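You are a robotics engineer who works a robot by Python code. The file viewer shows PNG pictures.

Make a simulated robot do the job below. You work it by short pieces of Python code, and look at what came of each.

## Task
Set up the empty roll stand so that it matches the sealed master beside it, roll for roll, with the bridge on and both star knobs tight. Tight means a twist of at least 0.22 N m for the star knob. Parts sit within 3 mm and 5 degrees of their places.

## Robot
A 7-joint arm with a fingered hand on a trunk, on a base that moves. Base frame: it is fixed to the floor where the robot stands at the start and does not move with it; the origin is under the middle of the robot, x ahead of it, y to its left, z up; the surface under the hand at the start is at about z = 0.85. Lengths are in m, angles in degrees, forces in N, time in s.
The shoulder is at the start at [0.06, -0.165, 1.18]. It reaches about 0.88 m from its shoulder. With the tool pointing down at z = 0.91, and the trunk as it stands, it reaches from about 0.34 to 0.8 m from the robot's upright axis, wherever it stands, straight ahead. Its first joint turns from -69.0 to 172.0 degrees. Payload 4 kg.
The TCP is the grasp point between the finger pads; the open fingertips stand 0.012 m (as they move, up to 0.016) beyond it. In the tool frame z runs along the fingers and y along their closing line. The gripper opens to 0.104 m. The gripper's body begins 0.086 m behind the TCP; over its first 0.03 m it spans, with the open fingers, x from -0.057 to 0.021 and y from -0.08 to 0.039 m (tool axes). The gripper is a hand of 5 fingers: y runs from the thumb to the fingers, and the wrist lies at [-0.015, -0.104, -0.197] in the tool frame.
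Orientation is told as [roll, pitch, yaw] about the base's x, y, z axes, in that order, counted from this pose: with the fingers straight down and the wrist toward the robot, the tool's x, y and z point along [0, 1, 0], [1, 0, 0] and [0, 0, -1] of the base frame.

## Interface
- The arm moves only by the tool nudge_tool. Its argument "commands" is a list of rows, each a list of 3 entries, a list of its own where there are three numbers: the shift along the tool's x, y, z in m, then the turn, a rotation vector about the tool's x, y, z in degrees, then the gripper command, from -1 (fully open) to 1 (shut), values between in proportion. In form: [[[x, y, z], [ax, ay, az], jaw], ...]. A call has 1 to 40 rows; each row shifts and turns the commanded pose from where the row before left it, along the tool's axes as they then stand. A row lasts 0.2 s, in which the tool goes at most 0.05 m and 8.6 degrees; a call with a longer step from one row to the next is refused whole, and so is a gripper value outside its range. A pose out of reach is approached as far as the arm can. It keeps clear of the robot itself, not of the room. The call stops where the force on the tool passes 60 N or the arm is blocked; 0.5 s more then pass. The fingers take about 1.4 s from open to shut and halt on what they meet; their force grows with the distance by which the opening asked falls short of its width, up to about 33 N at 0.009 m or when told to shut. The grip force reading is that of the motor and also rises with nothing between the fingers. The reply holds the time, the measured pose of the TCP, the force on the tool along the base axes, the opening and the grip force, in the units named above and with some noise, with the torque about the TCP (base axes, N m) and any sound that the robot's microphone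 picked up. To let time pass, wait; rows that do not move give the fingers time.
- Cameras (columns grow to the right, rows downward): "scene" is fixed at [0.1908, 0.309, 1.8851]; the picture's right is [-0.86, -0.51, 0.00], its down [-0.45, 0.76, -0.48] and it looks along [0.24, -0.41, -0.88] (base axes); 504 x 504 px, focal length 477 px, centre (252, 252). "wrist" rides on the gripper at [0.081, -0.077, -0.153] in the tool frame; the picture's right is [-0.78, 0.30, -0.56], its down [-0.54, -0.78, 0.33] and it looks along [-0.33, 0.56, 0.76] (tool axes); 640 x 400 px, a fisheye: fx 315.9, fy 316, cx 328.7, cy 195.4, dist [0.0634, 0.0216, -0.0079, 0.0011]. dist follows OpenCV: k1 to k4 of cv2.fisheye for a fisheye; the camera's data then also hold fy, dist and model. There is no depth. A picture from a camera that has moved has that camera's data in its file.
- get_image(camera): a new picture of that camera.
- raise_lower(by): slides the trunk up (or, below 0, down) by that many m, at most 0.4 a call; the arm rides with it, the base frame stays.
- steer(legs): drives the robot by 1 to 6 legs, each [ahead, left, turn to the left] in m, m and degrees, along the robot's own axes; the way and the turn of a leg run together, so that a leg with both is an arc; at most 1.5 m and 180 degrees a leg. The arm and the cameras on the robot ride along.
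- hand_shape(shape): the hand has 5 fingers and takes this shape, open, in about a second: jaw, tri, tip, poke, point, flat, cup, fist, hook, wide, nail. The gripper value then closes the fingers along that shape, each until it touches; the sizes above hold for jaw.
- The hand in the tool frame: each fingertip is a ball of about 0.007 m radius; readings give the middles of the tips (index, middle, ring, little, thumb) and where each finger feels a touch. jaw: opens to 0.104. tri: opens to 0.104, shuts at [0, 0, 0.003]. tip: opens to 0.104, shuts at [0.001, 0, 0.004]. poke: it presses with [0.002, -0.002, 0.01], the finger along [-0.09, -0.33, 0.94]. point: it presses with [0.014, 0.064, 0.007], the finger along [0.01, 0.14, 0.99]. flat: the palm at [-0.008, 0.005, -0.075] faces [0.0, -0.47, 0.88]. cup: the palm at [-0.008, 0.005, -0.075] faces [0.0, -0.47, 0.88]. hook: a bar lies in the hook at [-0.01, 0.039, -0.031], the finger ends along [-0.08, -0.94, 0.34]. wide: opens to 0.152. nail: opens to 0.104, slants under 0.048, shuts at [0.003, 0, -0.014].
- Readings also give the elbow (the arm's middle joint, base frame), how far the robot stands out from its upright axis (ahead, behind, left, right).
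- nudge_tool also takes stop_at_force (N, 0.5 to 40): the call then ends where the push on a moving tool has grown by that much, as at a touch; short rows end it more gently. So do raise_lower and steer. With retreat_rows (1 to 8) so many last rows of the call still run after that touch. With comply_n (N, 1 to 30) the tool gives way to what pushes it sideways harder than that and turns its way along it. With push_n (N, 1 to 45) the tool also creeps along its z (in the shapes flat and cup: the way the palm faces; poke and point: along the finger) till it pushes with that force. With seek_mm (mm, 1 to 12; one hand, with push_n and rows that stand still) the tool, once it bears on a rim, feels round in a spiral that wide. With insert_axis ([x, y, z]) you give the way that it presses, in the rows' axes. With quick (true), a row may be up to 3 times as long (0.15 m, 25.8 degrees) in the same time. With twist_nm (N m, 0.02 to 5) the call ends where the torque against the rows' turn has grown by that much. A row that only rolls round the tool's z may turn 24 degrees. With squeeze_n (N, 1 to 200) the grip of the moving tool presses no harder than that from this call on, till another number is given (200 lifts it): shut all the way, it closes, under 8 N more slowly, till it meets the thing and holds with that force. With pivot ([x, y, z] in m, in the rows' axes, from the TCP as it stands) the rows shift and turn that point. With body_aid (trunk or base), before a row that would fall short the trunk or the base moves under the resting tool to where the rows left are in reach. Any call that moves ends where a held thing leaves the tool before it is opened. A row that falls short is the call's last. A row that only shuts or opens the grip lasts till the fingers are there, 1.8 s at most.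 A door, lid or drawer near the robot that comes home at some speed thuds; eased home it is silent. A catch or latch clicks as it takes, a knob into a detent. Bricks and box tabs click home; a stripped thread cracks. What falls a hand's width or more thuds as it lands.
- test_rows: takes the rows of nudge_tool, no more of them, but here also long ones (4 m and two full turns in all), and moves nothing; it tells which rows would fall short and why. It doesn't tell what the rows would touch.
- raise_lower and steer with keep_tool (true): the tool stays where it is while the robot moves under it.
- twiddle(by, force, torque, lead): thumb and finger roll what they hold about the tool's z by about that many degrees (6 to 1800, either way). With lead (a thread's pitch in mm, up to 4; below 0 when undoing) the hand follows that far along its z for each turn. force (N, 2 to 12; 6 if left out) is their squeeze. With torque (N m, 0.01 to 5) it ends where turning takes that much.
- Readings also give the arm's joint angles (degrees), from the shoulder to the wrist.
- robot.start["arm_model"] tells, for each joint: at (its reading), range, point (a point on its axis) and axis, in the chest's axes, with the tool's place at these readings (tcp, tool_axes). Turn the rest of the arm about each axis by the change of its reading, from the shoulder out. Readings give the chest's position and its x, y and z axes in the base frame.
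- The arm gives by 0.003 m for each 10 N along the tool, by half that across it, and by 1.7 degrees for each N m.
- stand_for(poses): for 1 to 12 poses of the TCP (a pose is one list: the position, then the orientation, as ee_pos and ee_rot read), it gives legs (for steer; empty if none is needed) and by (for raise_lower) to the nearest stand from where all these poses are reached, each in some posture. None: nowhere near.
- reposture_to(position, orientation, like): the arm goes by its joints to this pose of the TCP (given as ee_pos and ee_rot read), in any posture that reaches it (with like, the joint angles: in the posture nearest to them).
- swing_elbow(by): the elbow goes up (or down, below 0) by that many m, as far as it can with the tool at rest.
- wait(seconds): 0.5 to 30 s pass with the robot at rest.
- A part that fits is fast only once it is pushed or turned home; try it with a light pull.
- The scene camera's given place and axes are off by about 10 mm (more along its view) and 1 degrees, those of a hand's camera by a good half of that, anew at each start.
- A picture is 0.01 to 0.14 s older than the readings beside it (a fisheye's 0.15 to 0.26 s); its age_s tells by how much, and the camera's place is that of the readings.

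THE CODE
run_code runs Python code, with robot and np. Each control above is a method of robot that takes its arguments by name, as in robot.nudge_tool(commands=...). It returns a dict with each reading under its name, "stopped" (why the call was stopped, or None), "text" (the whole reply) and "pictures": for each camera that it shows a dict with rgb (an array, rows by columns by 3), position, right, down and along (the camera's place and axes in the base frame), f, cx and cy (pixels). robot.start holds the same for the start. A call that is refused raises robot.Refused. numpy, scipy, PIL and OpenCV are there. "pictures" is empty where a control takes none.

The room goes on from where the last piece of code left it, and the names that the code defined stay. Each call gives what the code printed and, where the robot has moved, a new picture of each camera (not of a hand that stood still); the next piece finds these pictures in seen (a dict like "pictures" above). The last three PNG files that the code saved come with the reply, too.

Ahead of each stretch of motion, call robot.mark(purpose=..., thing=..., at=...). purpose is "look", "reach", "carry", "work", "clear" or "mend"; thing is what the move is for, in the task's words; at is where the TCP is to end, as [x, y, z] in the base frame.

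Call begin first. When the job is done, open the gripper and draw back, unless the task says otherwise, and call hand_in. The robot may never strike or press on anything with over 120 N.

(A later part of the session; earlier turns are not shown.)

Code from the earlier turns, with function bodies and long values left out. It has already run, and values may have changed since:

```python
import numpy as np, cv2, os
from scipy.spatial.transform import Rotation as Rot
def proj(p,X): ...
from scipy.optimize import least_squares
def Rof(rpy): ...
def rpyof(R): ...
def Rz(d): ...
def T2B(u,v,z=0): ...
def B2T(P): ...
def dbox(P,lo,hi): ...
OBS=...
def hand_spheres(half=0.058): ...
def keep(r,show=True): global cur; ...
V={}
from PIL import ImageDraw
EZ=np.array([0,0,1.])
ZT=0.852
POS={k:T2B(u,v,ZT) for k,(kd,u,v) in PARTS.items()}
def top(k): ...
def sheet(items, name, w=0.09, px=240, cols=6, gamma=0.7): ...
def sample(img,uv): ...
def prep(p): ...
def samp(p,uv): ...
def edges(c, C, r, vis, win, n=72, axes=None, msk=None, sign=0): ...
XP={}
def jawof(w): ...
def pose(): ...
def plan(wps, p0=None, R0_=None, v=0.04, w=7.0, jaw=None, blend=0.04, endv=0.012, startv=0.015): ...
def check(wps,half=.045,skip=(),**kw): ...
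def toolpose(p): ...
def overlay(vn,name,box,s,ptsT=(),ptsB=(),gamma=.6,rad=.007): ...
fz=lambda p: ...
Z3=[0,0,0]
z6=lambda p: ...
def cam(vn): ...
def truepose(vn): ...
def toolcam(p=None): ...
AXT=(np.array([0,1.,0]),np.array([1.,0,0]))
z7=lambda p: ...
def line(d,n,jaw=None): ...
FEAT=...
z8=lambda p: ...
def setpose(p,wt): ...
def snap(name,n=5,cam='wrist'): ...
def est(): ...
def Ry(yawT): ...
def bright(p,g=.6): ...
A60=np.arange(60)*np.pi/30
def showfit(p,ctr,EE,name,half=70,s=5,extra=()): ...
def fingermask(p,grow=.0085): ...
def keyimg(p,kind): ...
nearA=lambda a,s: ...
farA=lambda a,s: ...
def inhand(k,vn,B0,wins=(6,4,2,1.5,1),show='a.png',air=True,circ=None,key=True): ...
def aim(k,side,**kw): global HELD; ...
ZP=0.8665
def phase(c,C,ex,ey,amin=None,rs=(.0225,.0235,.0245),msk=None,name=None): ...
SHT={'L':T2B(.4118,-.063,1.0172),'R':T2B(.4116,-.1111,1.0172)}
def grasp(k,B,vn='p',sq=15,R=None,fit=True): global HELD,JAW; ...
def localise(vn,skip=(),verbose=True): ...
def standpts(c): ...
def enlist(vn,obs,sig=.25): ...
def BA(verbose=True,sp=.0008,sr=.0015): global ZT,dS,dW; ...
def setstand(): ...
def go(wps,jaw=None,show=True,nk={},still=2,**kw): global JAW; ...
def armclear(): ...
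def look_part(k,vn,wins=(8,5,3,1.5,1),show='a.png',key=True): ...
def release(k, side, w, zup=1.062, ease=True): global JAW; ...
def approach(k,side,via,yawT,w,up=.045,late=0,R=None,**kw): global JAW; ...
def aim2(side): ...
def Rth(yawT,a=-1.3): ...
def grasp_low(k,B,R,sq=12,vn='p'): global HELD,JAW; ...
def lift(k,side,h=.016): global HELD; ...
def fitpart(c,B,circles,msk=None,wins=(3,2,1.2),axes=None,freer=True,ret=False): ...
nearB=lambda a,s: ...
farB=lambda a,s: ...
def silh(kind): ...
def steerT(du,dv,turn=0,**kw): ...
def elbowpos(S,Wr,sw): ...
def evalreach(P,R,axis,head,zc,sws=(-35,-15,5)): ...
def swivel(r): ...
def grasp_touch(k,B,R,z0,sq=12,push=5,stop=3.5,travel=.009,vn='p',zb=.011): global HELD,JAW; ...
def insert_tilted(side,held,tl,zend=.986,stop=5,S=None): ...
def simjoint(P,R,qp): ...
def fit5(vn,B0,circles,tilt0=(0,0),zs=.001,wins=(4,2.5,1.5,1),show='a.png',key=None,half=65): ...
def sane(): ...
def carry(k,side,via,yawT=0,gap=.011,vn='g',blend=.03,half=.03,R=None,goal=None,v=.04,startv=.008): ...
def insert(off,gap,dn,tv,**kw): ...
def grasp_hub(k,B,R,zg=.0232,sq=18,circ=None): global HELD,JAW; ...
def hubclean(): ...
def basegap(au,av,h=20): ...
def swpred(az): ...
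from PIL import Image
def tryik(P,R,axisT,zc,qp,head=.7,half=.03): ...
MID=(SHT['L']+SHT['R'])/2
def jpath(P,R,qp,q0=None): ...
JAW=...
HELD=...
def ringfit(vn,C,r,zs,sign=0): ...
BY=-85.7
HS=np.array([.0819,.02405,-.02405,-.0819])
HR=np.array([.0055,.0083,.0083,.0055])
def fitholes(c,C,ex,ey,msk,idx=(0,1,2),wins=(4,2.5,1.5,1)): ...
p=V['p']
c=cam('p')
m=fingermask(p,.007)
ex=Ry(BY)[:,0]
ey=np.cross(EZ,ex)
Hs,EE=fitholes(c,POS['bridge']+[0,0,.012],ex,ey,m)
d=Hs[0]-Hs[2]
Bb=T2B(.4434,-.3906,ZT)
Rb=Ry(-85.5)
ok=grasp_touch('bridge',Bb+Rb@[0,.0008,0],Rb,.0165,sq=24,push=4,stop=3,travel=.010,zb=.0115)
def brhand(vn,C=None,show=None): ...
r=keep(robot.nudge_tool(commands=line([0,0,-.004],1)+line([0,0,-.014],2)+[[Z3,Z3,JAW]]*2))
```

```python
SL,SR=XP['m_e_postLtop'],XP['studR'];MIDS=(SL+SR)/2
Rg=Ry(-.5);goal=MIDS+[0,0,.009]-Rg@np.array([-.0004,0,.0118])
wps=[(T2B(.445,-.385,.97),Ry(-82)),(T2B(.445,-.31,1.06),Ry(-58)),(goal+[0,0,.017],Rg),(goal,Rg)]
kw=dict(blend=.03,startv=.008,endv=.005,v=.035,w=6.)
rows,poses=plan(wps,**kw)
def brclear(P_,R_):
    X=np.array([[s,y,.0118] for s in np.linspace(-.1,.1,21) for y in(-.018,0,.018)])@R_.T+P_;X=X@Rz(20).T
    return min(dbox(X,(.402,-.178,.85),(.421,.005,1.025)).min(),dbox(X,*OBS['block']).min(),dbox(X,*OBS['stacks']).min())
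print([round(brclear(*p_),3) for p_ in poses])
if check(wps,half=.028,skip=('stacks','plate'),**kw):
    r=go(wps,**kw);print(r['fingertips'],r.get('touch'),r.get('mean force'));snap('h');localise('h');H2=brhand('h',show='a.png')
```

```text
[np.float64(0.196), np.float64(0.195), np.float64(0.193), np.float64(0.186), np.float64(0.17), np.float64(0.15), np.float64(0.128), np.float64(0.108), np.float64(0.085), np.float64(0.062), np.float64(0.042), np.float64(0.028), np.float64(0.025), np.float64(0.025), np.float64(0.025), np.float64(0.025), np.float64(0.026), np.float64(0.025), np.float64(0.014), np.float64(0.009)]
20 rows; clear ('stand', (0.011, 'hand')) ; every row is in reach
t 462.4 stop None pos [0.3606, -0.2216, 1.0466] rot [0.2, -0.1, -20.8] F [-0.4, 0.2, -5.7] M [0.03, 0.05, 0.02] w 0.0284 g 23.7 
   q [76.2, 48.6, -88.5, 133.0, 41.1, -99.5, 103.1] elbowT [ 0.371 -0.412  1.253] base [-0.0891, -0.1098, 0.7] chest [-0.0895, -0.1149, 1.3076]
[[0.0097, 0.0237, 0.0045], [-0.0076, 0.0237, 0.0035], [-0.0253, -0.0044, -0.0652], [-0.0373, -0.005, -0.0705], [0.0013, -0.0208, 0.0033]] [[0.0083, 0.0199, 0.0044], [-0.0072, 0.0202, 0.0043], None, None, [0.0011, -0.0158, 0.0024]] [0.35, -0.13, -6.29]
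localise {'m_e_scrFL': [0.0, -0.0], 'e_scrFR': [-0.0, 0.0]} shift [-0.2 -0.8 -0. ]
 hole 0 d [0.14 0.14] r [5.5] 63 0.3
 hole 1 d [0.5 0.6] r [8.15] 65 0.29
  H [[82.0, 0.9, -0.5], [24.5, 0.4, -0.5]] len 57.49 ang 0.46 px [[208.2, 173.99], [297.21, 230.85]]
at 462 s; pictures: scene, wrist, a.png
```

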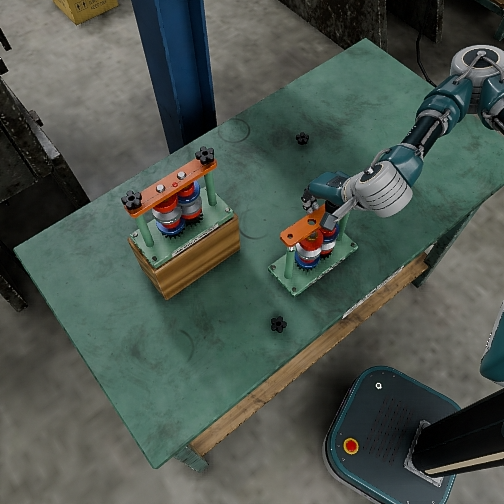

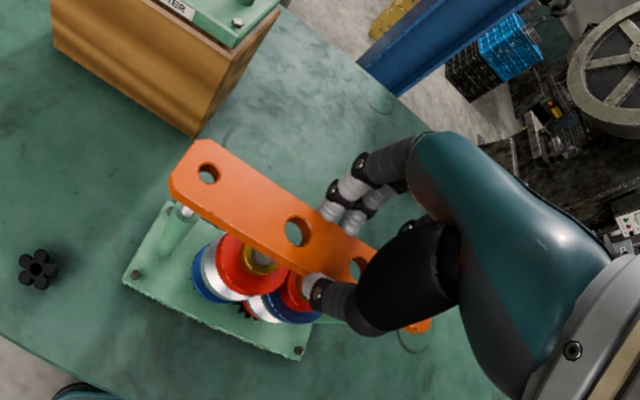

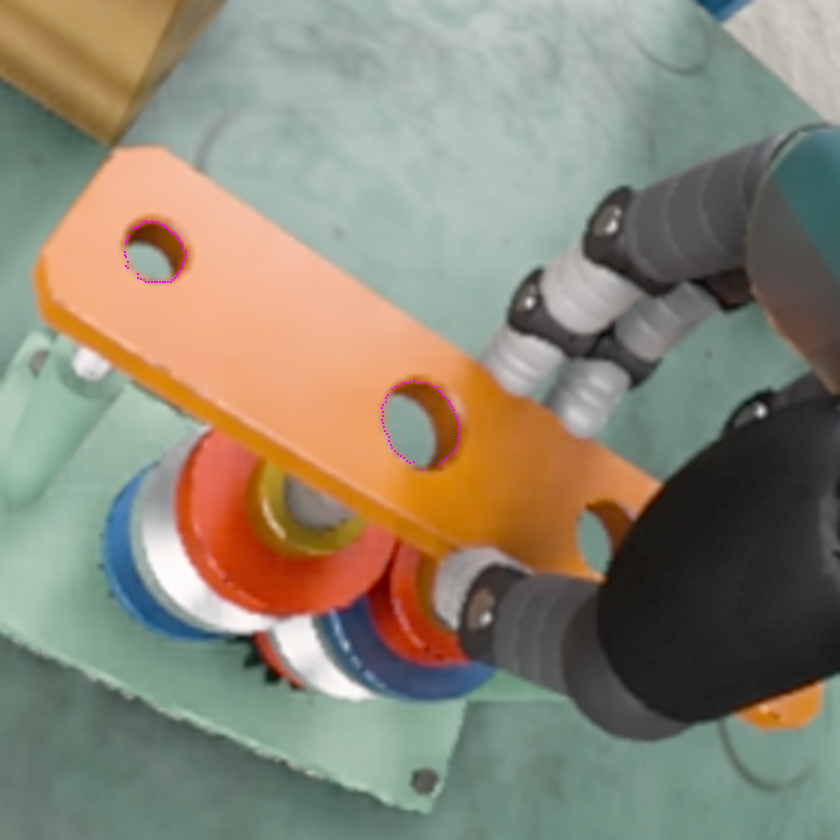

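```python
def brmodel(g):
    hw,th,hl,ch,r0,r1=g;L=[]   # (points, outward-ish tangent pts, kind)
    def seg(a,b,n,kind):
        t=np.linspace(0.08,.92,n)[:,None];P=np.array(a)*(1-t)+np.array(b)*t;d=np.array(b)-np.array(a);L.append((P,P+d/np.linalg.norm(d)*1e-4,kind))
    def cir(s,r,z,a0,a1,n,kind):
        a=np.radians(np.linspace(a0,a1,n));f=lambda a:np.stack([s+r*np.cos(a),r*np.sin(a),z+0*a],1);L.append((f(a),f(a+.01),kind))
    seg([hl-ch,hw,0],[.02,hw,0],25,'sil');seg([-.018,hw,0],[-.032,hw,0],6,'sil')
    seg([.062,-hw,th],[hl-ch,-hw,th],14,'sil')
    seg([hl,hw-ch,0],[hl,-hw+ch,0],8,'sil')
    seg([-hl+ch,-hw,th],[-.068,-hw,th],8,'sil');seg([-hl,-hw+ch,0],[-hl,-.002,0],5,'sil');seg([-hl+ch,-hw,0],[-hl,-hw+ch,0],4,'sil')
    cir(HS[0],r0,0,0,350,24,'g');cir(HS[1],r1,0,0,350,30,'g');cir(HS[2],r1,0,-70,70,12,'g')
    return L
def brpose(x,P): return P@Rot.from_rotvec(x[3:]).as_matrix().T+x[:3]
def bredges(vn,x,g,win):
    p=V[vn];tc=toolcam(p);m=fingermask(p,.007);im=p['rgbf'].astype(np.float32);key=(im[...,0]-im[...,1])/(im[...,0]+im[...,1]+20)*255
    out=[]
    for P,P2,kind in brmodel(g):
        u=proj(tc,brpose(x,P));T=proj(tc,brpose(x,P2))-u;N=np.stack([T[:,1],-T[:,0]],1);N/=np.linalg.norm(N,axis=1)[:,None]
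        t=np.arange(-win-.5,win+.51,.1);Q=(u[:,None]+t[None,:,None]*N[:,None]).astype(np.float32)
        I=cv2.remap(im,Q[...,0],Q[...,1],cv2.INTER_CUBIC);I=np.stack([I[...,0]-I[...,1],I[...,2]-I[...,1]],-1) if kind=='sil' else I
        G=np.linalg.norm(I[:,10:]-I[:,:-10],axis=2);tt=t[5:-5];i=G.argmax(1);ok=(i>0)&(i<len(tt)-1)&(G.max(1)>5);E=u+tt[i][:,None]*N
        ok&=im[np.clip(E[:,1].astype(int),0,399),np.clip(E[:,0].astype(int),0,639)].max(1)>45
        out.append((E,N,ok))
    return tc,out
def brres(tc,obs,x,g): return np.concatenate([(((proj(tc,brpose(x,P))-E)*N).sum(1))[ok] for (P,_,_),(E,N,ok) in zip(brmodel(g),obs)])
def brshow(vn,x,g,obs,name):
    tc=toolcam(V[vn]);I=Image.fromarray(V[vn]['rgb'][125:345,155:445]).resize((1450,1100),Image.BICUBIC);d=ImageDraw.Draw(I)
    for (P,_,_),(E,N,ok) in zip(brmodel(g),obs):
        for u in proj(tc,brpose(x,P)): a,b=(u[0]-154.5)*5,(u[1]-124.5)*5;d.ellipse([a-2,b-2,a+2,b+2],fill=(0,255,255))
        for u in E[ok]: a,b=(u[0]-154.5)*5,(u[1]-124.5)*5;d.ellipse([a-1,b-1,a+1,b+1],fill=(255,0,255))
    I.save(name)
G0=np.array([.018,.012,.0985,.0055,.0054,.0082]);x0=np.array([-.0006,.0004,-.0005,0,0,0.]);g=G0.copy();x=x0.copy()
Rt=Rof(V['gb0']['r']['ee_rot']) if 'r' in V['gb0'] and isinstance(V['gb0']['r'],dict) and 'ee_rot' in V['gb0']['r'] else toolpose(V['gb0'])[1]
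dn=Rt.T@[0,0,-1.];lev=np.array([-dn[1],dn[0]]);print('level rot',np.degrees(lev))
for win in(4,2.5,1.5,1.2):
    tc,obs=bredges('gb0',x,g,win)
    s=least_squares(lambda z:np.r_[brres(tc,obs,z[:6],z[6:])/.3,(z[3:5]-lev)/.002,(z[2]+.0005)/.0005,(z[6:]-G0)/.0015],np.r_[x,g],loss='soft_l1',x_scale=1e-3);x,g=s.x[:6],s.x[6:]
print('gb0',(x[:3]*1e3).round(2),np.degrees(x[3:]).round(2),(g*1e3).round(2),np.median(np.abs(brres(tc,obs,x,g))));GB=g;XB0=x;brshow('gb0',x,g,obs,'b.png')
def brfit(vn,xi,show=None,wins=(5,3,1.5,1.2)):
    x=xi.copy()
    for win in wins:
        tc,obs=bredges(vn,x,GB,win)
        s=least_squares(lambda z:np.r_[brres(tc,obs,z,GB)/.3,(z[:3]-xi[:3])/[.002,.002,.001],(z[3:]-xi[3:])/[.02,.03,.03]],x,loss='soft_l1',x_scale=1e-3);x=s.x
    print(vn,(x[:3]*1e3).round(2),np.degrees(x[3:]).round(2),round(np.median(np.abs(brres(tc,obs,x,GB))),2),[int(o[2].sum()) for o in obs])
    if show: brshow(vn,x,GB,obs,show)
    return x
brfit('g',XB0);XH=brfit('h',XB0,'a.png')
```

```text
level rot [-0.0092 -0.2411]
gb0 [-0.56  0.27 -0.51] [ 0.02 -0.83  0.48] [18.56  8.46 98.    6.87  5.45  8.44] 0.20803438006623354
g [-0.52  0.31  0.05] [ 0.79  0.   -0.76] 0.2 [25, 6, 14, 8, 4, 3, 4, 23, 28, 10]
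h [0.29 0.23 0.18] [0.09 0.07 0.81] 0.24 [25, 6, 14, 8, 5, 4, 3, 22, 28, 12]
at 462 s; pictures: b.png, a.png
```

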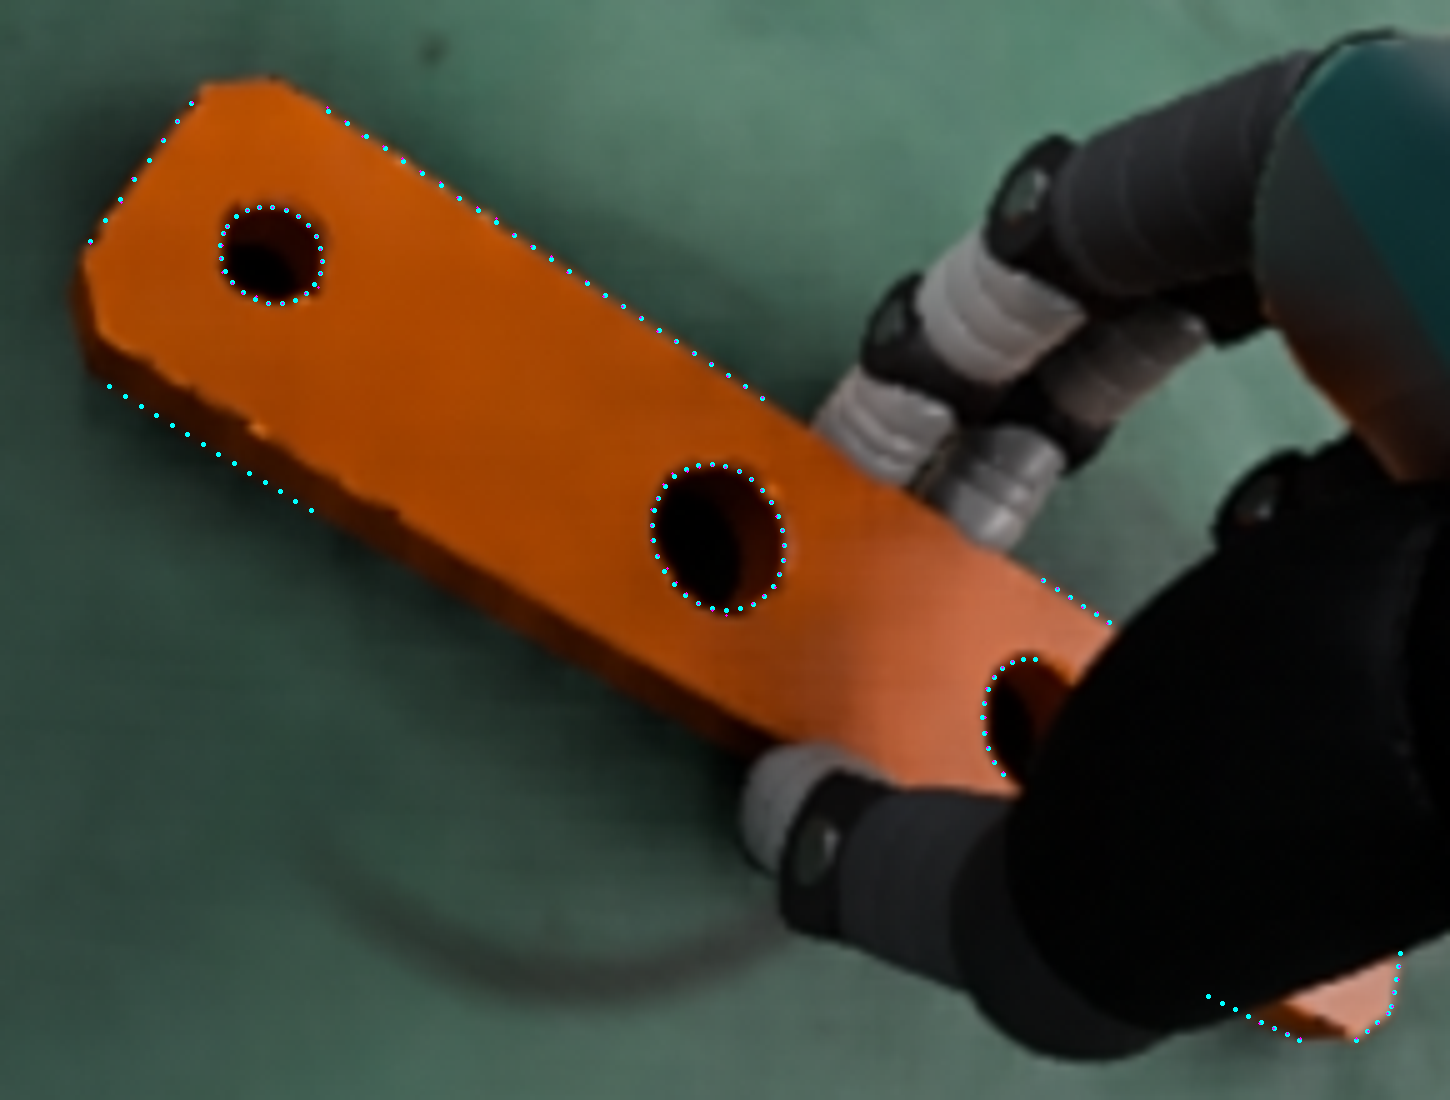

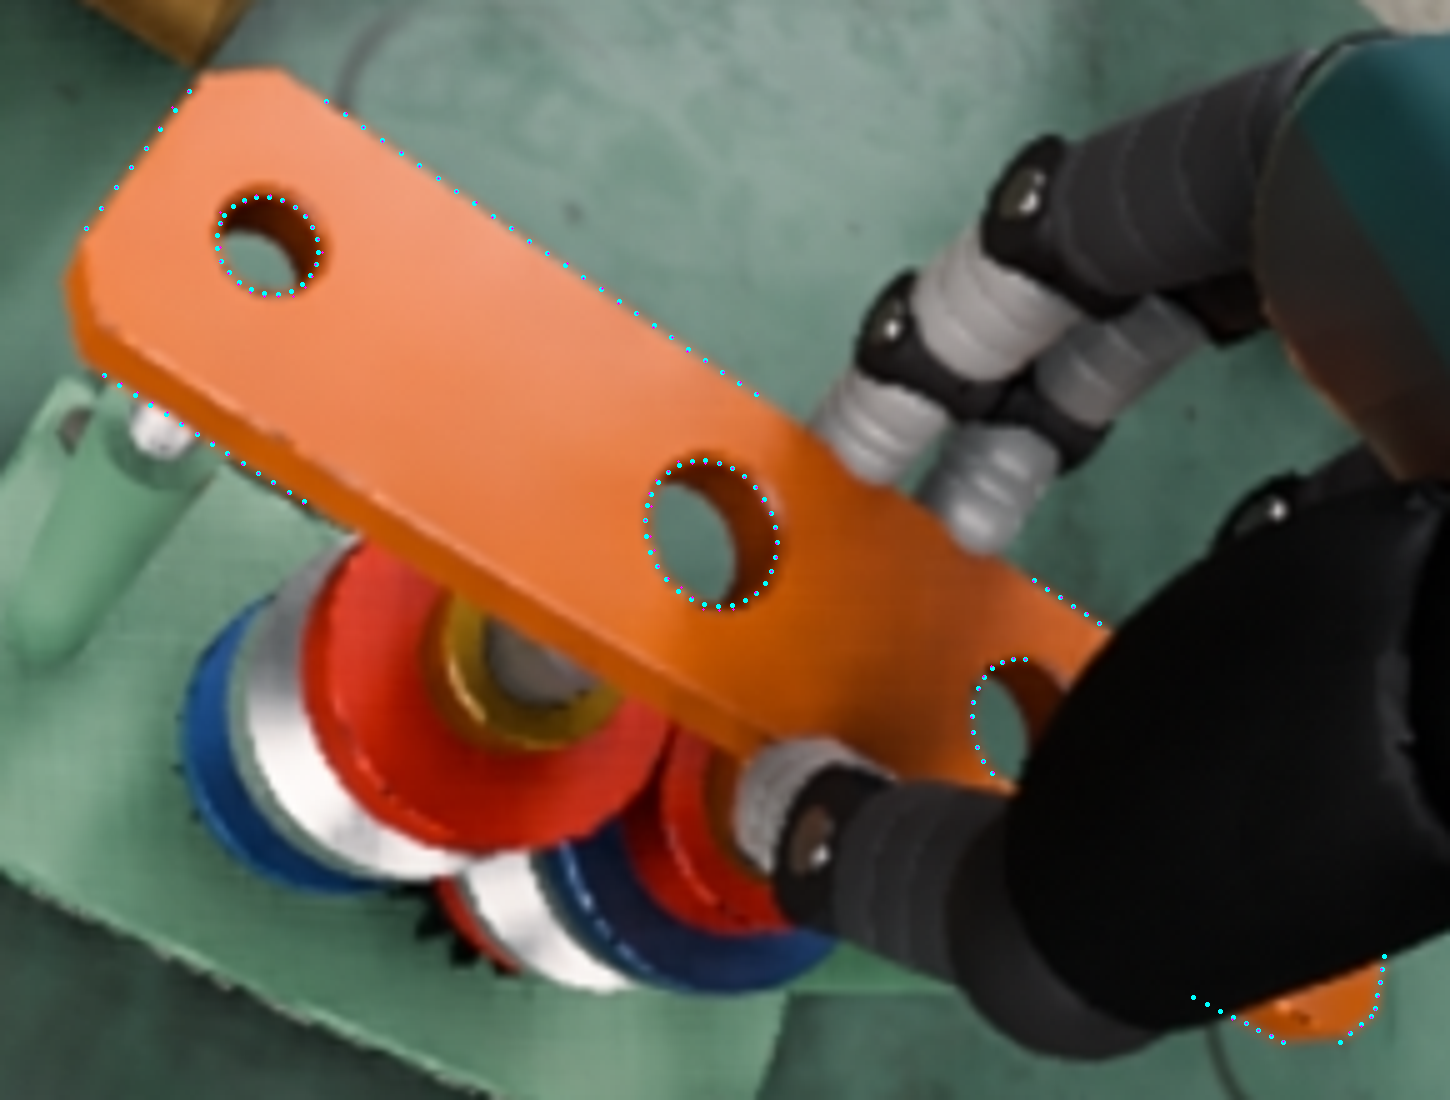

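```python
print(FEAT)
def brworld(vn,x):
    tv,Rv=truepose(vn);Hb=brpose(x,np.array([[s,0,.011] for s in HS]))@Rv.T+tv;T=np.array([SL,SHT['L'],SHT['R'],SR])
    d=np.array([B2T(a-b) for a,b in zip(Hb,T)]);print('hole bottoms minus pin tops (u,v,z mm)',(d*1e3).round(1).tolist(),'tool',rpyof(Rv).round(2));return d,tv,Rv
d,tv,Rv=brworld('h',XH)
def standover(vn,name,extra=()):
    c=cam(vn);I=Image.fromarray(V[vn]['rgb'][150:370,110:350]).resize((1440,1320),Image.BICUBIC);dr=ImageDraw.Draw(I);Cc=np.stack([np.cos(A60),np.sin(A60),0*A60],1)
    for C,z,r_ in[(SL,1.002,.005),(SL,1.002,.009),(SL,1.025,.005),(SL,ZP,.009),(SHT['L'],1.001,.0072),(SHT['L'],1.001,.0139),(XP['m_e_scrFL'],.8705,.0045),(XP['e_scrFR'],.8705,.0045),(XP['m_e_scrBL'],.8705,.0045)]+list(extra):
        for u in proj(c,C*[1,1,0]+[0,0,z]+r_*Cc[::2]): a,b=(u[0]-109.5)*6,(u[1]-149.5)*6;dr.ellipse([a-1.5,b-1.5,a+1.5,b+1.5],fill=(0,0,255))
    I.save(name)
standover('h','a.png');standover('Ldone','b.png')
```

```text
{'m_e_postLtop': [(0.004, 0, 'all', -1)], 'm_e_scrBL': [(0.0054, 0, 'all', 1)], 'm_e_scrFL': [(0.0052, 0, 'all', 1)], 'e_scrFR': [(0.0054, 0, 'all', 1)], 'shL': [(0.0063, 0, 'all', -1)]}
hole bottoms minus pin tops (u,v,z mm) [[5.3, 1.2, 11.2], [4.0, 1.2, 17.1], [2.8, 1.2, 16.9], [1.1, 1.3, 10.5]] tool [  0.19  -0.09 -20.83]
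at 462 s; pictures: a.png, b.png
```

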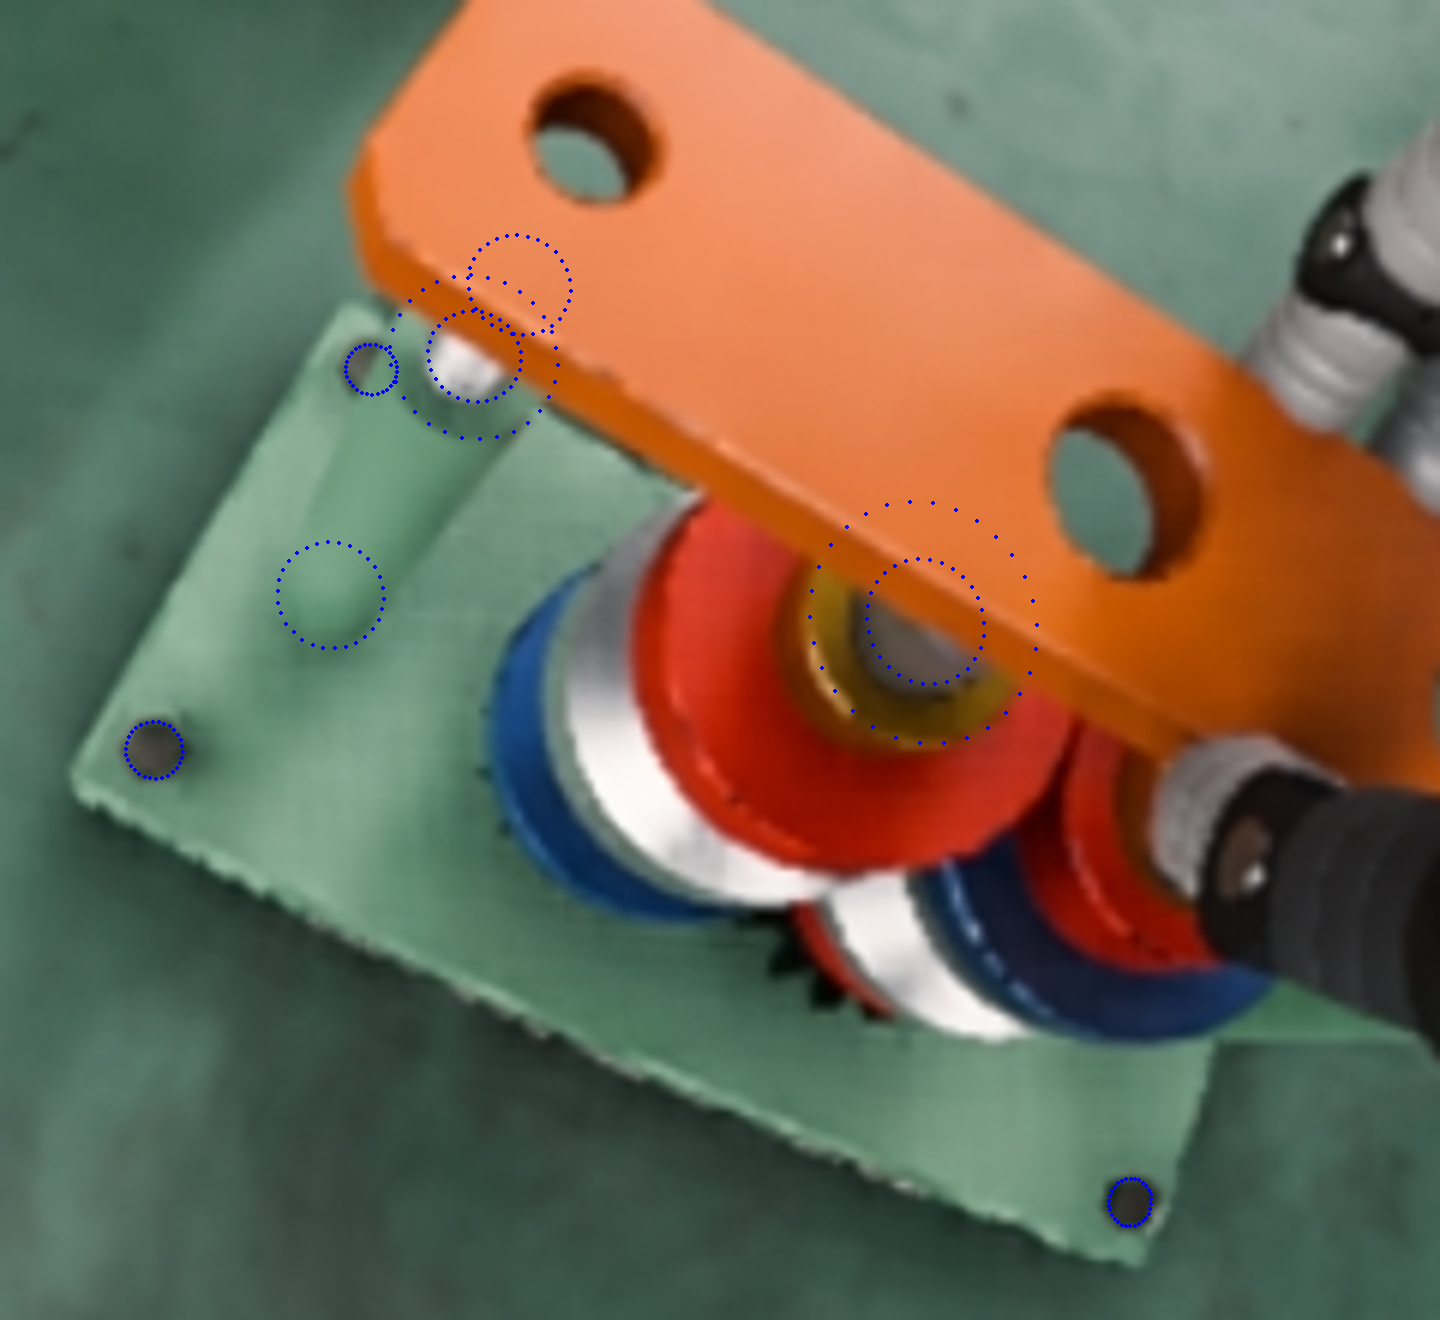

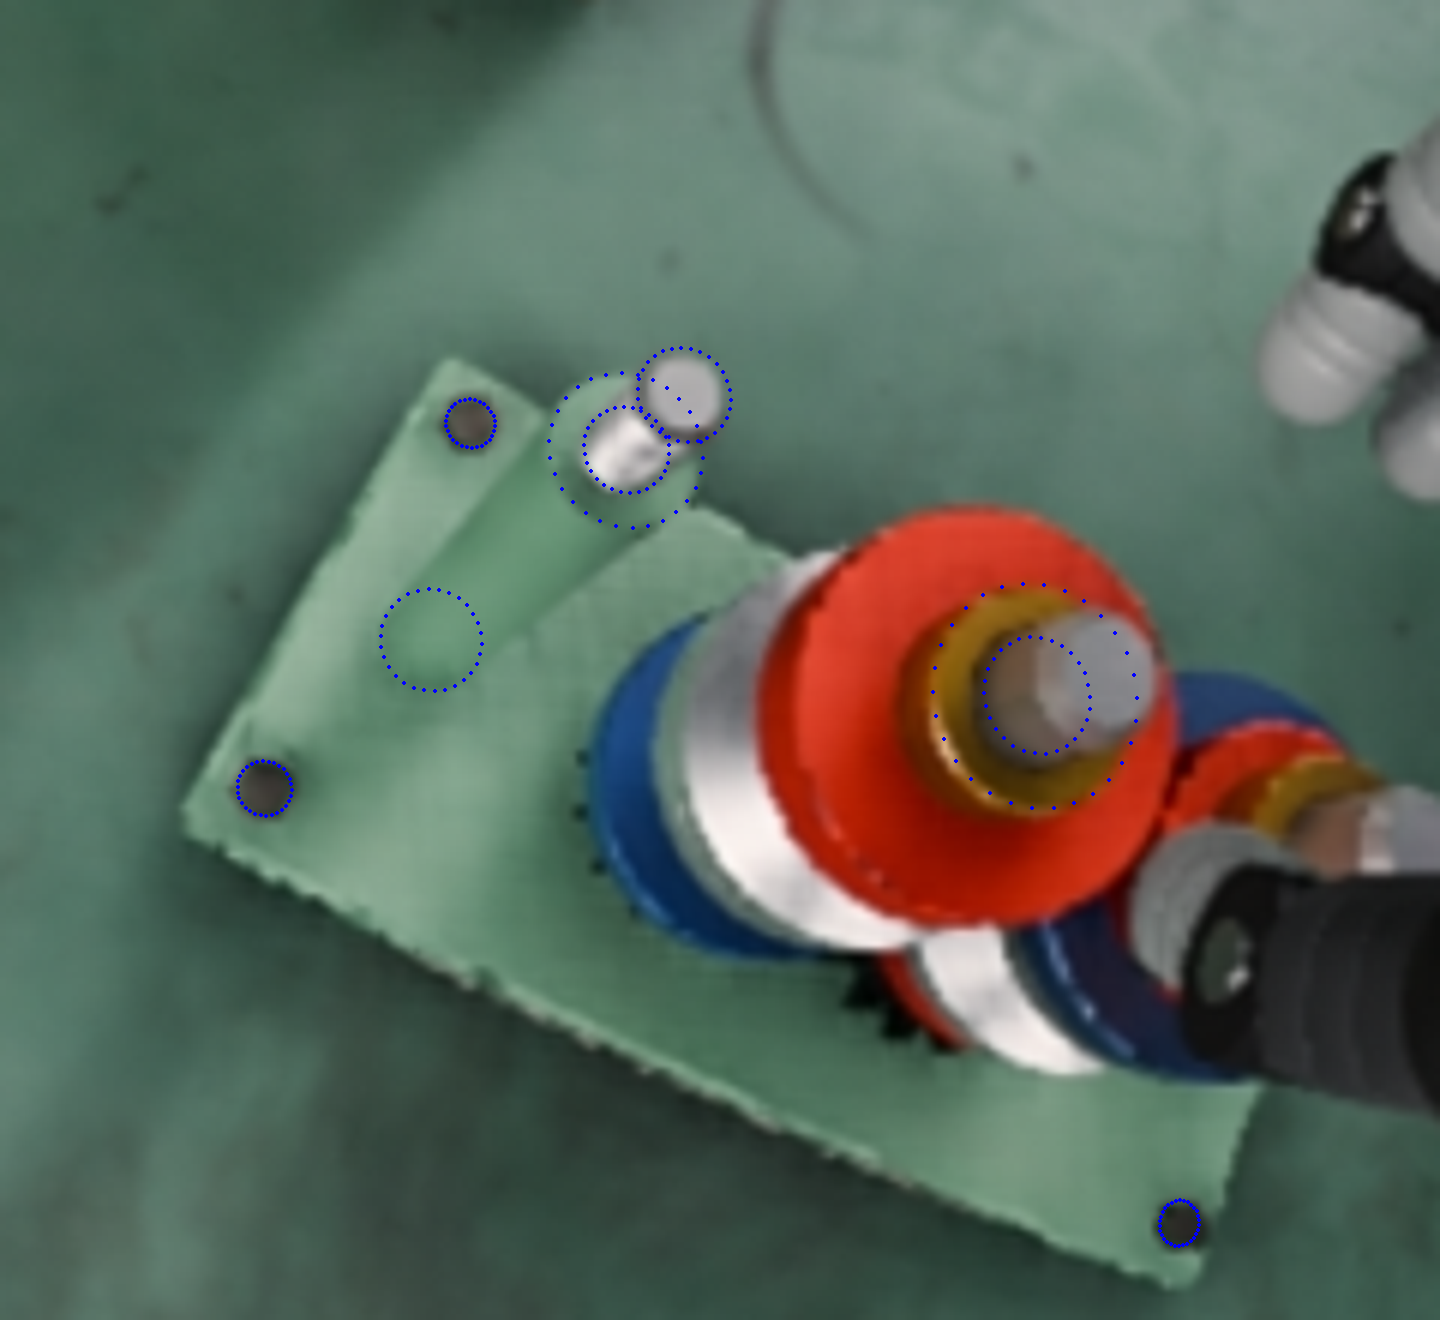

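```python
sh=Rv.T@T2B(-.0032,-.0009,-.0062)
rows=[[[float(a)/2 for a in sh],[0,0,-1.47/2],JAW]]*2+[[Z3,Z3,JAW]]*2
r=keep(robot.nudge_tool(commands=rows,stop_at_force=4));print(r.get('touch'),r.get('mean force'))
snap('h');localise('h');XH=brfit('h',XH);d,tv,Rv=brworld('h',XH);standover('h','a.png')
```

```text
t 463.4 stop None pos [0.3562, -0.2218, 1.041] rot [-0.1, -0.4, -19.5] F [-0.5, -0.3, -6.4] M [0.0, 0.01, -0.03] w 0.0282 g 24.2 
   q [75.3, 49.0, -89.3, 133.6, 39.5, -98.6, 102.6] elbowT [ 0.369 -0.416  1.246] base [-0.0891, -0.1098, 0.7] chest [-0.0895, -0.1148, 1.3076]
[[0.0089, 0.02, 0.0036], [-0.0079, 0.0189, 0.0043], None, None, [0.0009, -0.0155, 0.0029]] [0.12, -0.21, -5.81]
localise {'m_e_scrFL': [0.1, -0.0], 'e_scrFR': [-0.1, 0.1]} shift [-1.1 -0.1 -0.8]
h [0.35 0.32 0.13] [0.51 0.06 0.82] 0.22 [25, 6, 14, 8, 4, 4, 4, 22, 27, 12]
hole bottoms minus pin tops (u,v,z mm) [[-0.7, 0.3, 3.7], [-0.7, 0.2, 9.9], [-0.9, 0.2, 9.9], [-1.2, 0.4, 3.7]] tool [ -0.07  -0.35 -19.53]
at 463 s; pictures: scene, wrist, a.png
```

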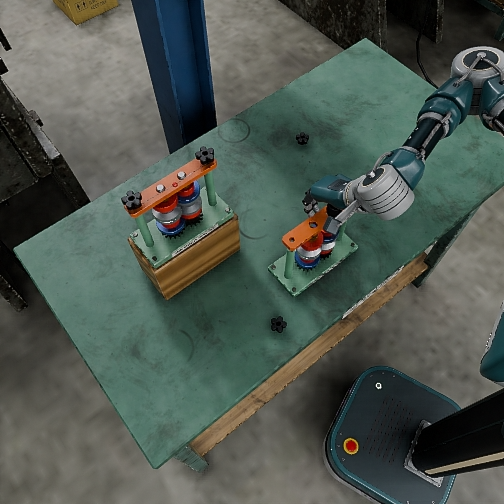

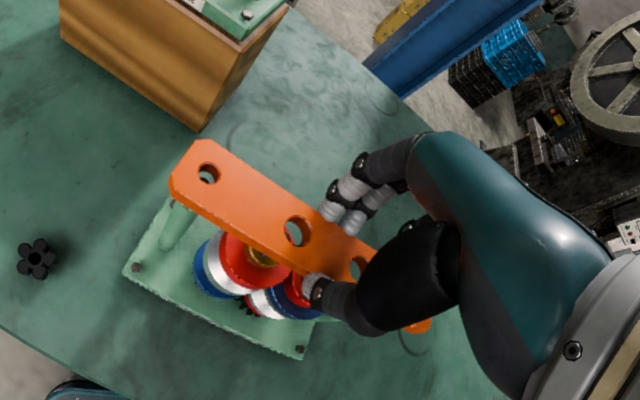

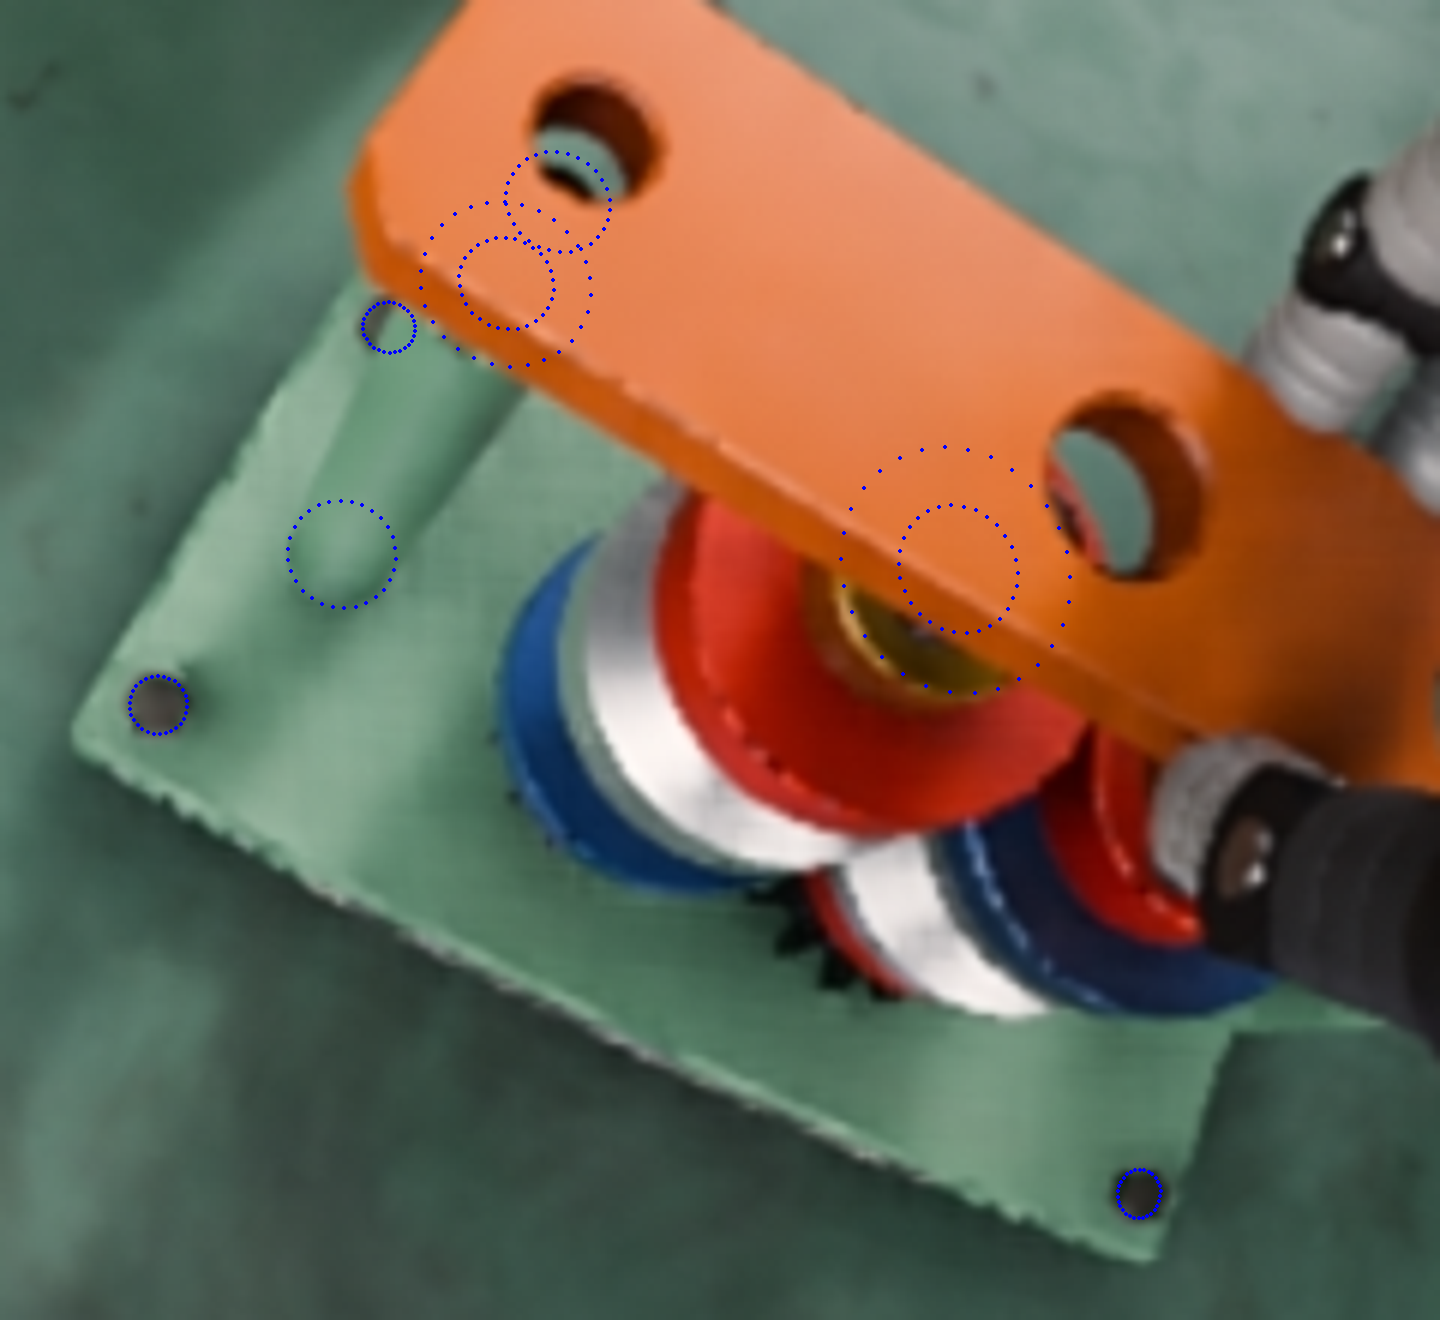

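```python
dn=Rv.T@[0,0,-1.]
rows=line(Rv.T@T2B(.0008,-.0002,-.0015),1)+line(dn*.012,6)+line(dn*.012,3)+line(dn*.006,3)
r=keep(robot.nudge_tool(commands=rows,stop_at_force=5));print(r.get('touch'),[l for l in r['text'].split('\n') if 'sound' in l or 'hear' in l])
snap('h');localise('h');XH=brfit('h',XH,'a.png');d,tv,Rv=brworld('h',XH)
```

```text
t 466.6 stop stopped in row 13: the force on the tool changed by as much as was asked; the commanded pose now lies on the row's line, as far along as the tool got pos [0.3567, -0.2222, 1.0135] rot [-0.1, -0.3, -19.5] F [0.6, 3.0, -2.9] M [0.01, 0.01, -0.01] w 0.0279 g 23.8 
   q [72.6, 49.0, -92.1, 132.1, 35.1, -96.0, 103.6] elbowT [ 0.365 -0.414  1.239] base [-0.0891, -0.1098, 0.7] chest [-0.0892, -0.1133, 1.3102]
[[0.0087, 0.0203, 0.0038], [-0.0081, 0.0201, 0.0038], None, None, [-0.0003, -0.0171, 0.0036]] []
localise {'m_e_scrFL': [0.0, -0.0], 'e_scrFR': [-0.0, 0.1]} shift [-0.4 -0.6 -0.2]
h [-0.01 -0.36 -1.28] [ 2.85  0.88 -0.06] 0.31 [25, 6, 14, 8, 5, 4, 4, 17, 25, 10]
hole bottoms minus pin tops (u,v,z mm) [[-2.3, -0.5, -20.1], [-1.4, -0.5, -14.8], [-0.8, -0.5, -15.5], [-0.3, -0.4, -22.5]] tool [ -0.06  -0.27 -19.5 ]
at 467 s; pictures: scene, wrist, a.png
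```

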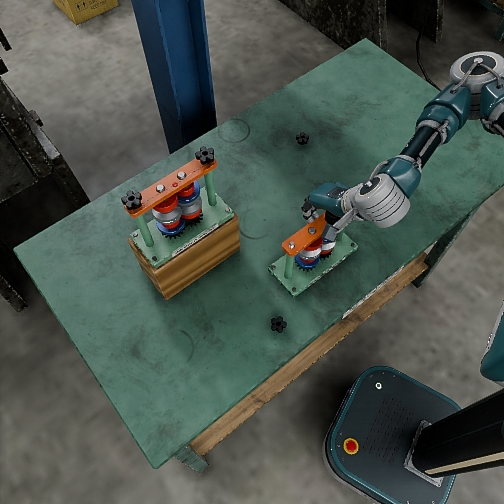

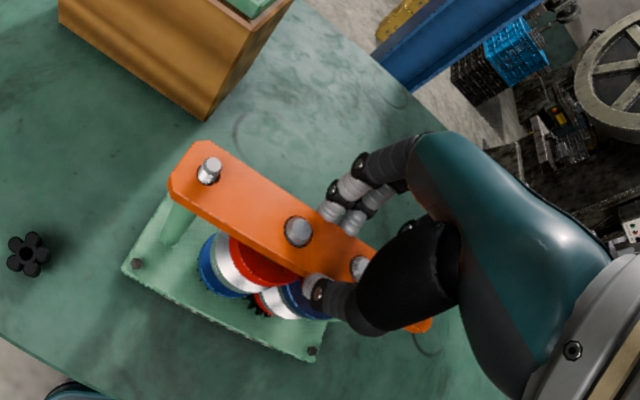

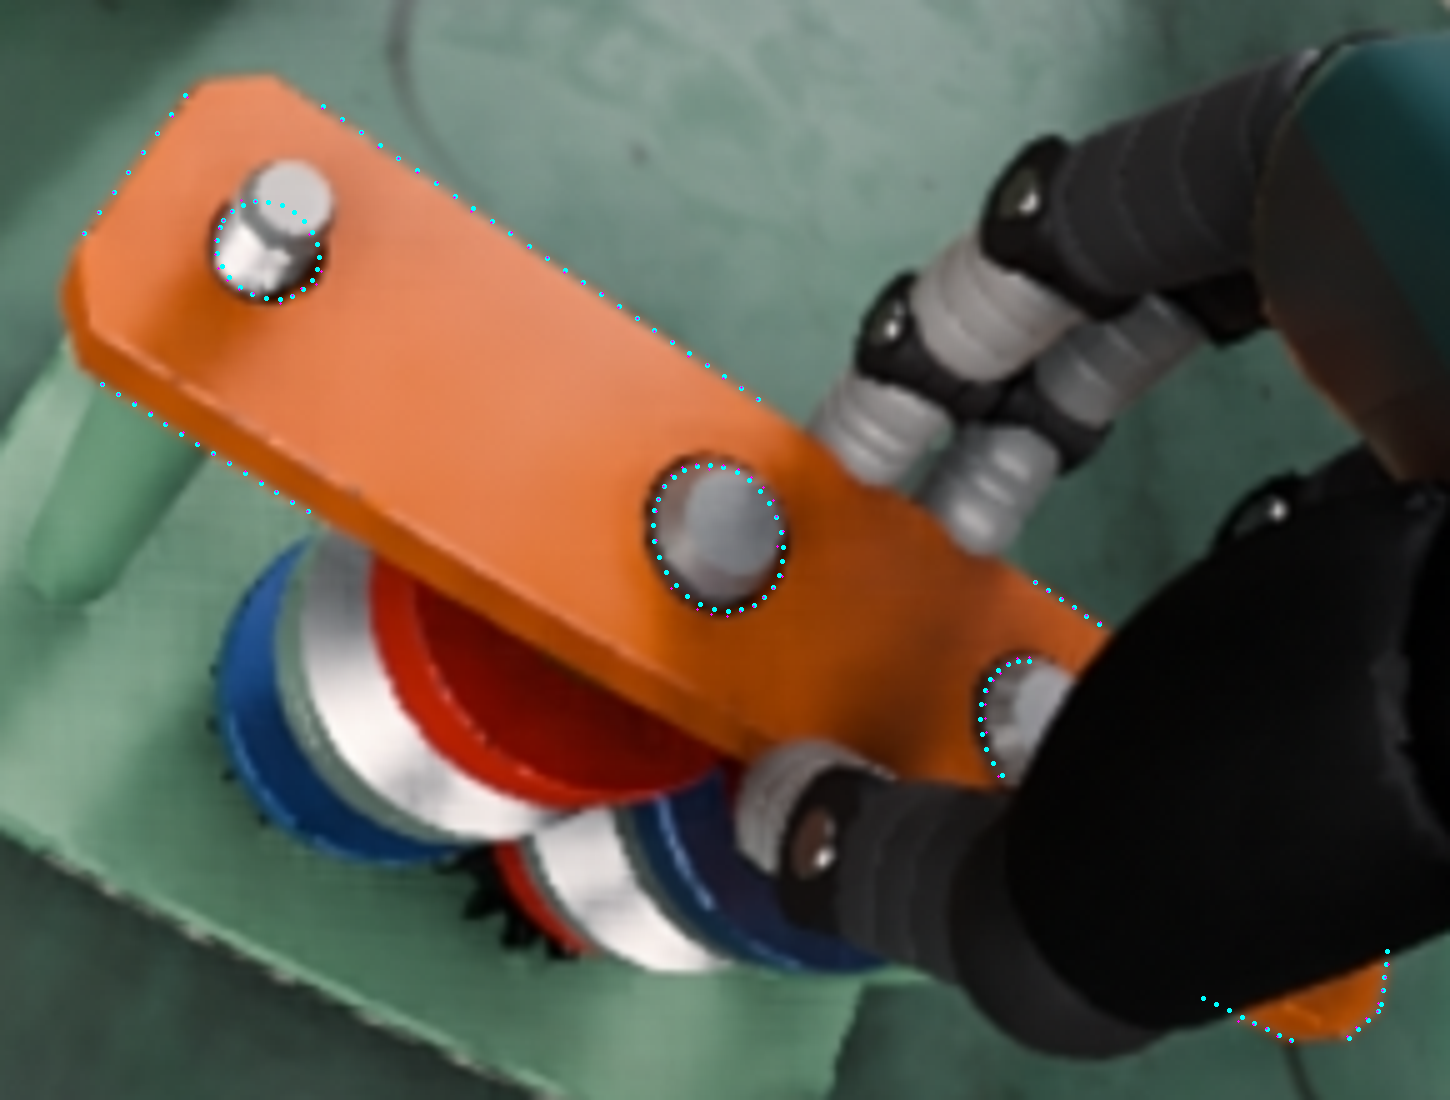

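```python
rows=line(Rv.T@np.array([.0001,.0006,-.001]),1)+line(dn*.003,3)+[[Z3,Z3,JAW]]*2
r=keep(robot.nudge_tool(commands=rows,stop_at_force=7));print(r.get('touch'),r.get('mean force'))
snap('h');localise('h');XH=brfit('h',XH,'a.png');d,tv,Rv=brworld('h',XH)
```

```text
t 468.0 stop stopped in row 5: the force on the tool changed by as much as was asked; the commanded pose now lies on the row's line, as far along as the tool got pos [0.3571, -0.2218, 1.0134] rot [-0.1, -0.3, -19.5] F [-1.3, 0.2, -3.5] M [0.0, 0.02, -0.03] w 0.0279 g 24.1 
   q [72.5, 48.7, -91.9, 131.9, 35.1, -96.1, 103.5] elbowT [ 0.368 -0.413  1.238] base [-0.0892, -0.1098, 0.7] chest [-0.0884, -0.1148, 1.3092]
[[0.0096, 0.02, 0.0045], [-0.0076, 0.02, 0.0041], None, None, [0.0002, -0.017, 0.0033]] None
localise {'m_e_scrFL': [0.1, -0.1], 'e_scrFR': [-0.1, 0.1]} shift [-0.3 -0.4 -0.4]
h [-0.53 -0.27 -1.38] [ 3.85  1.05 -0.33] 0.24 [25, 6, 14, 8, 4, 3, 4, 14, 27, 9]
hole bottoms minus pin tops (u,v,z mm) [[-2.4, -0.5, -20.0], [-1.3, -0.5, -14.9], [-0.6, -0.5, -15.7], [0.2, -0.4, -22.8]] tool [ -0.06  -0.25 -19.55]
at 468 s; pictures: scene, wrist, a.png
```

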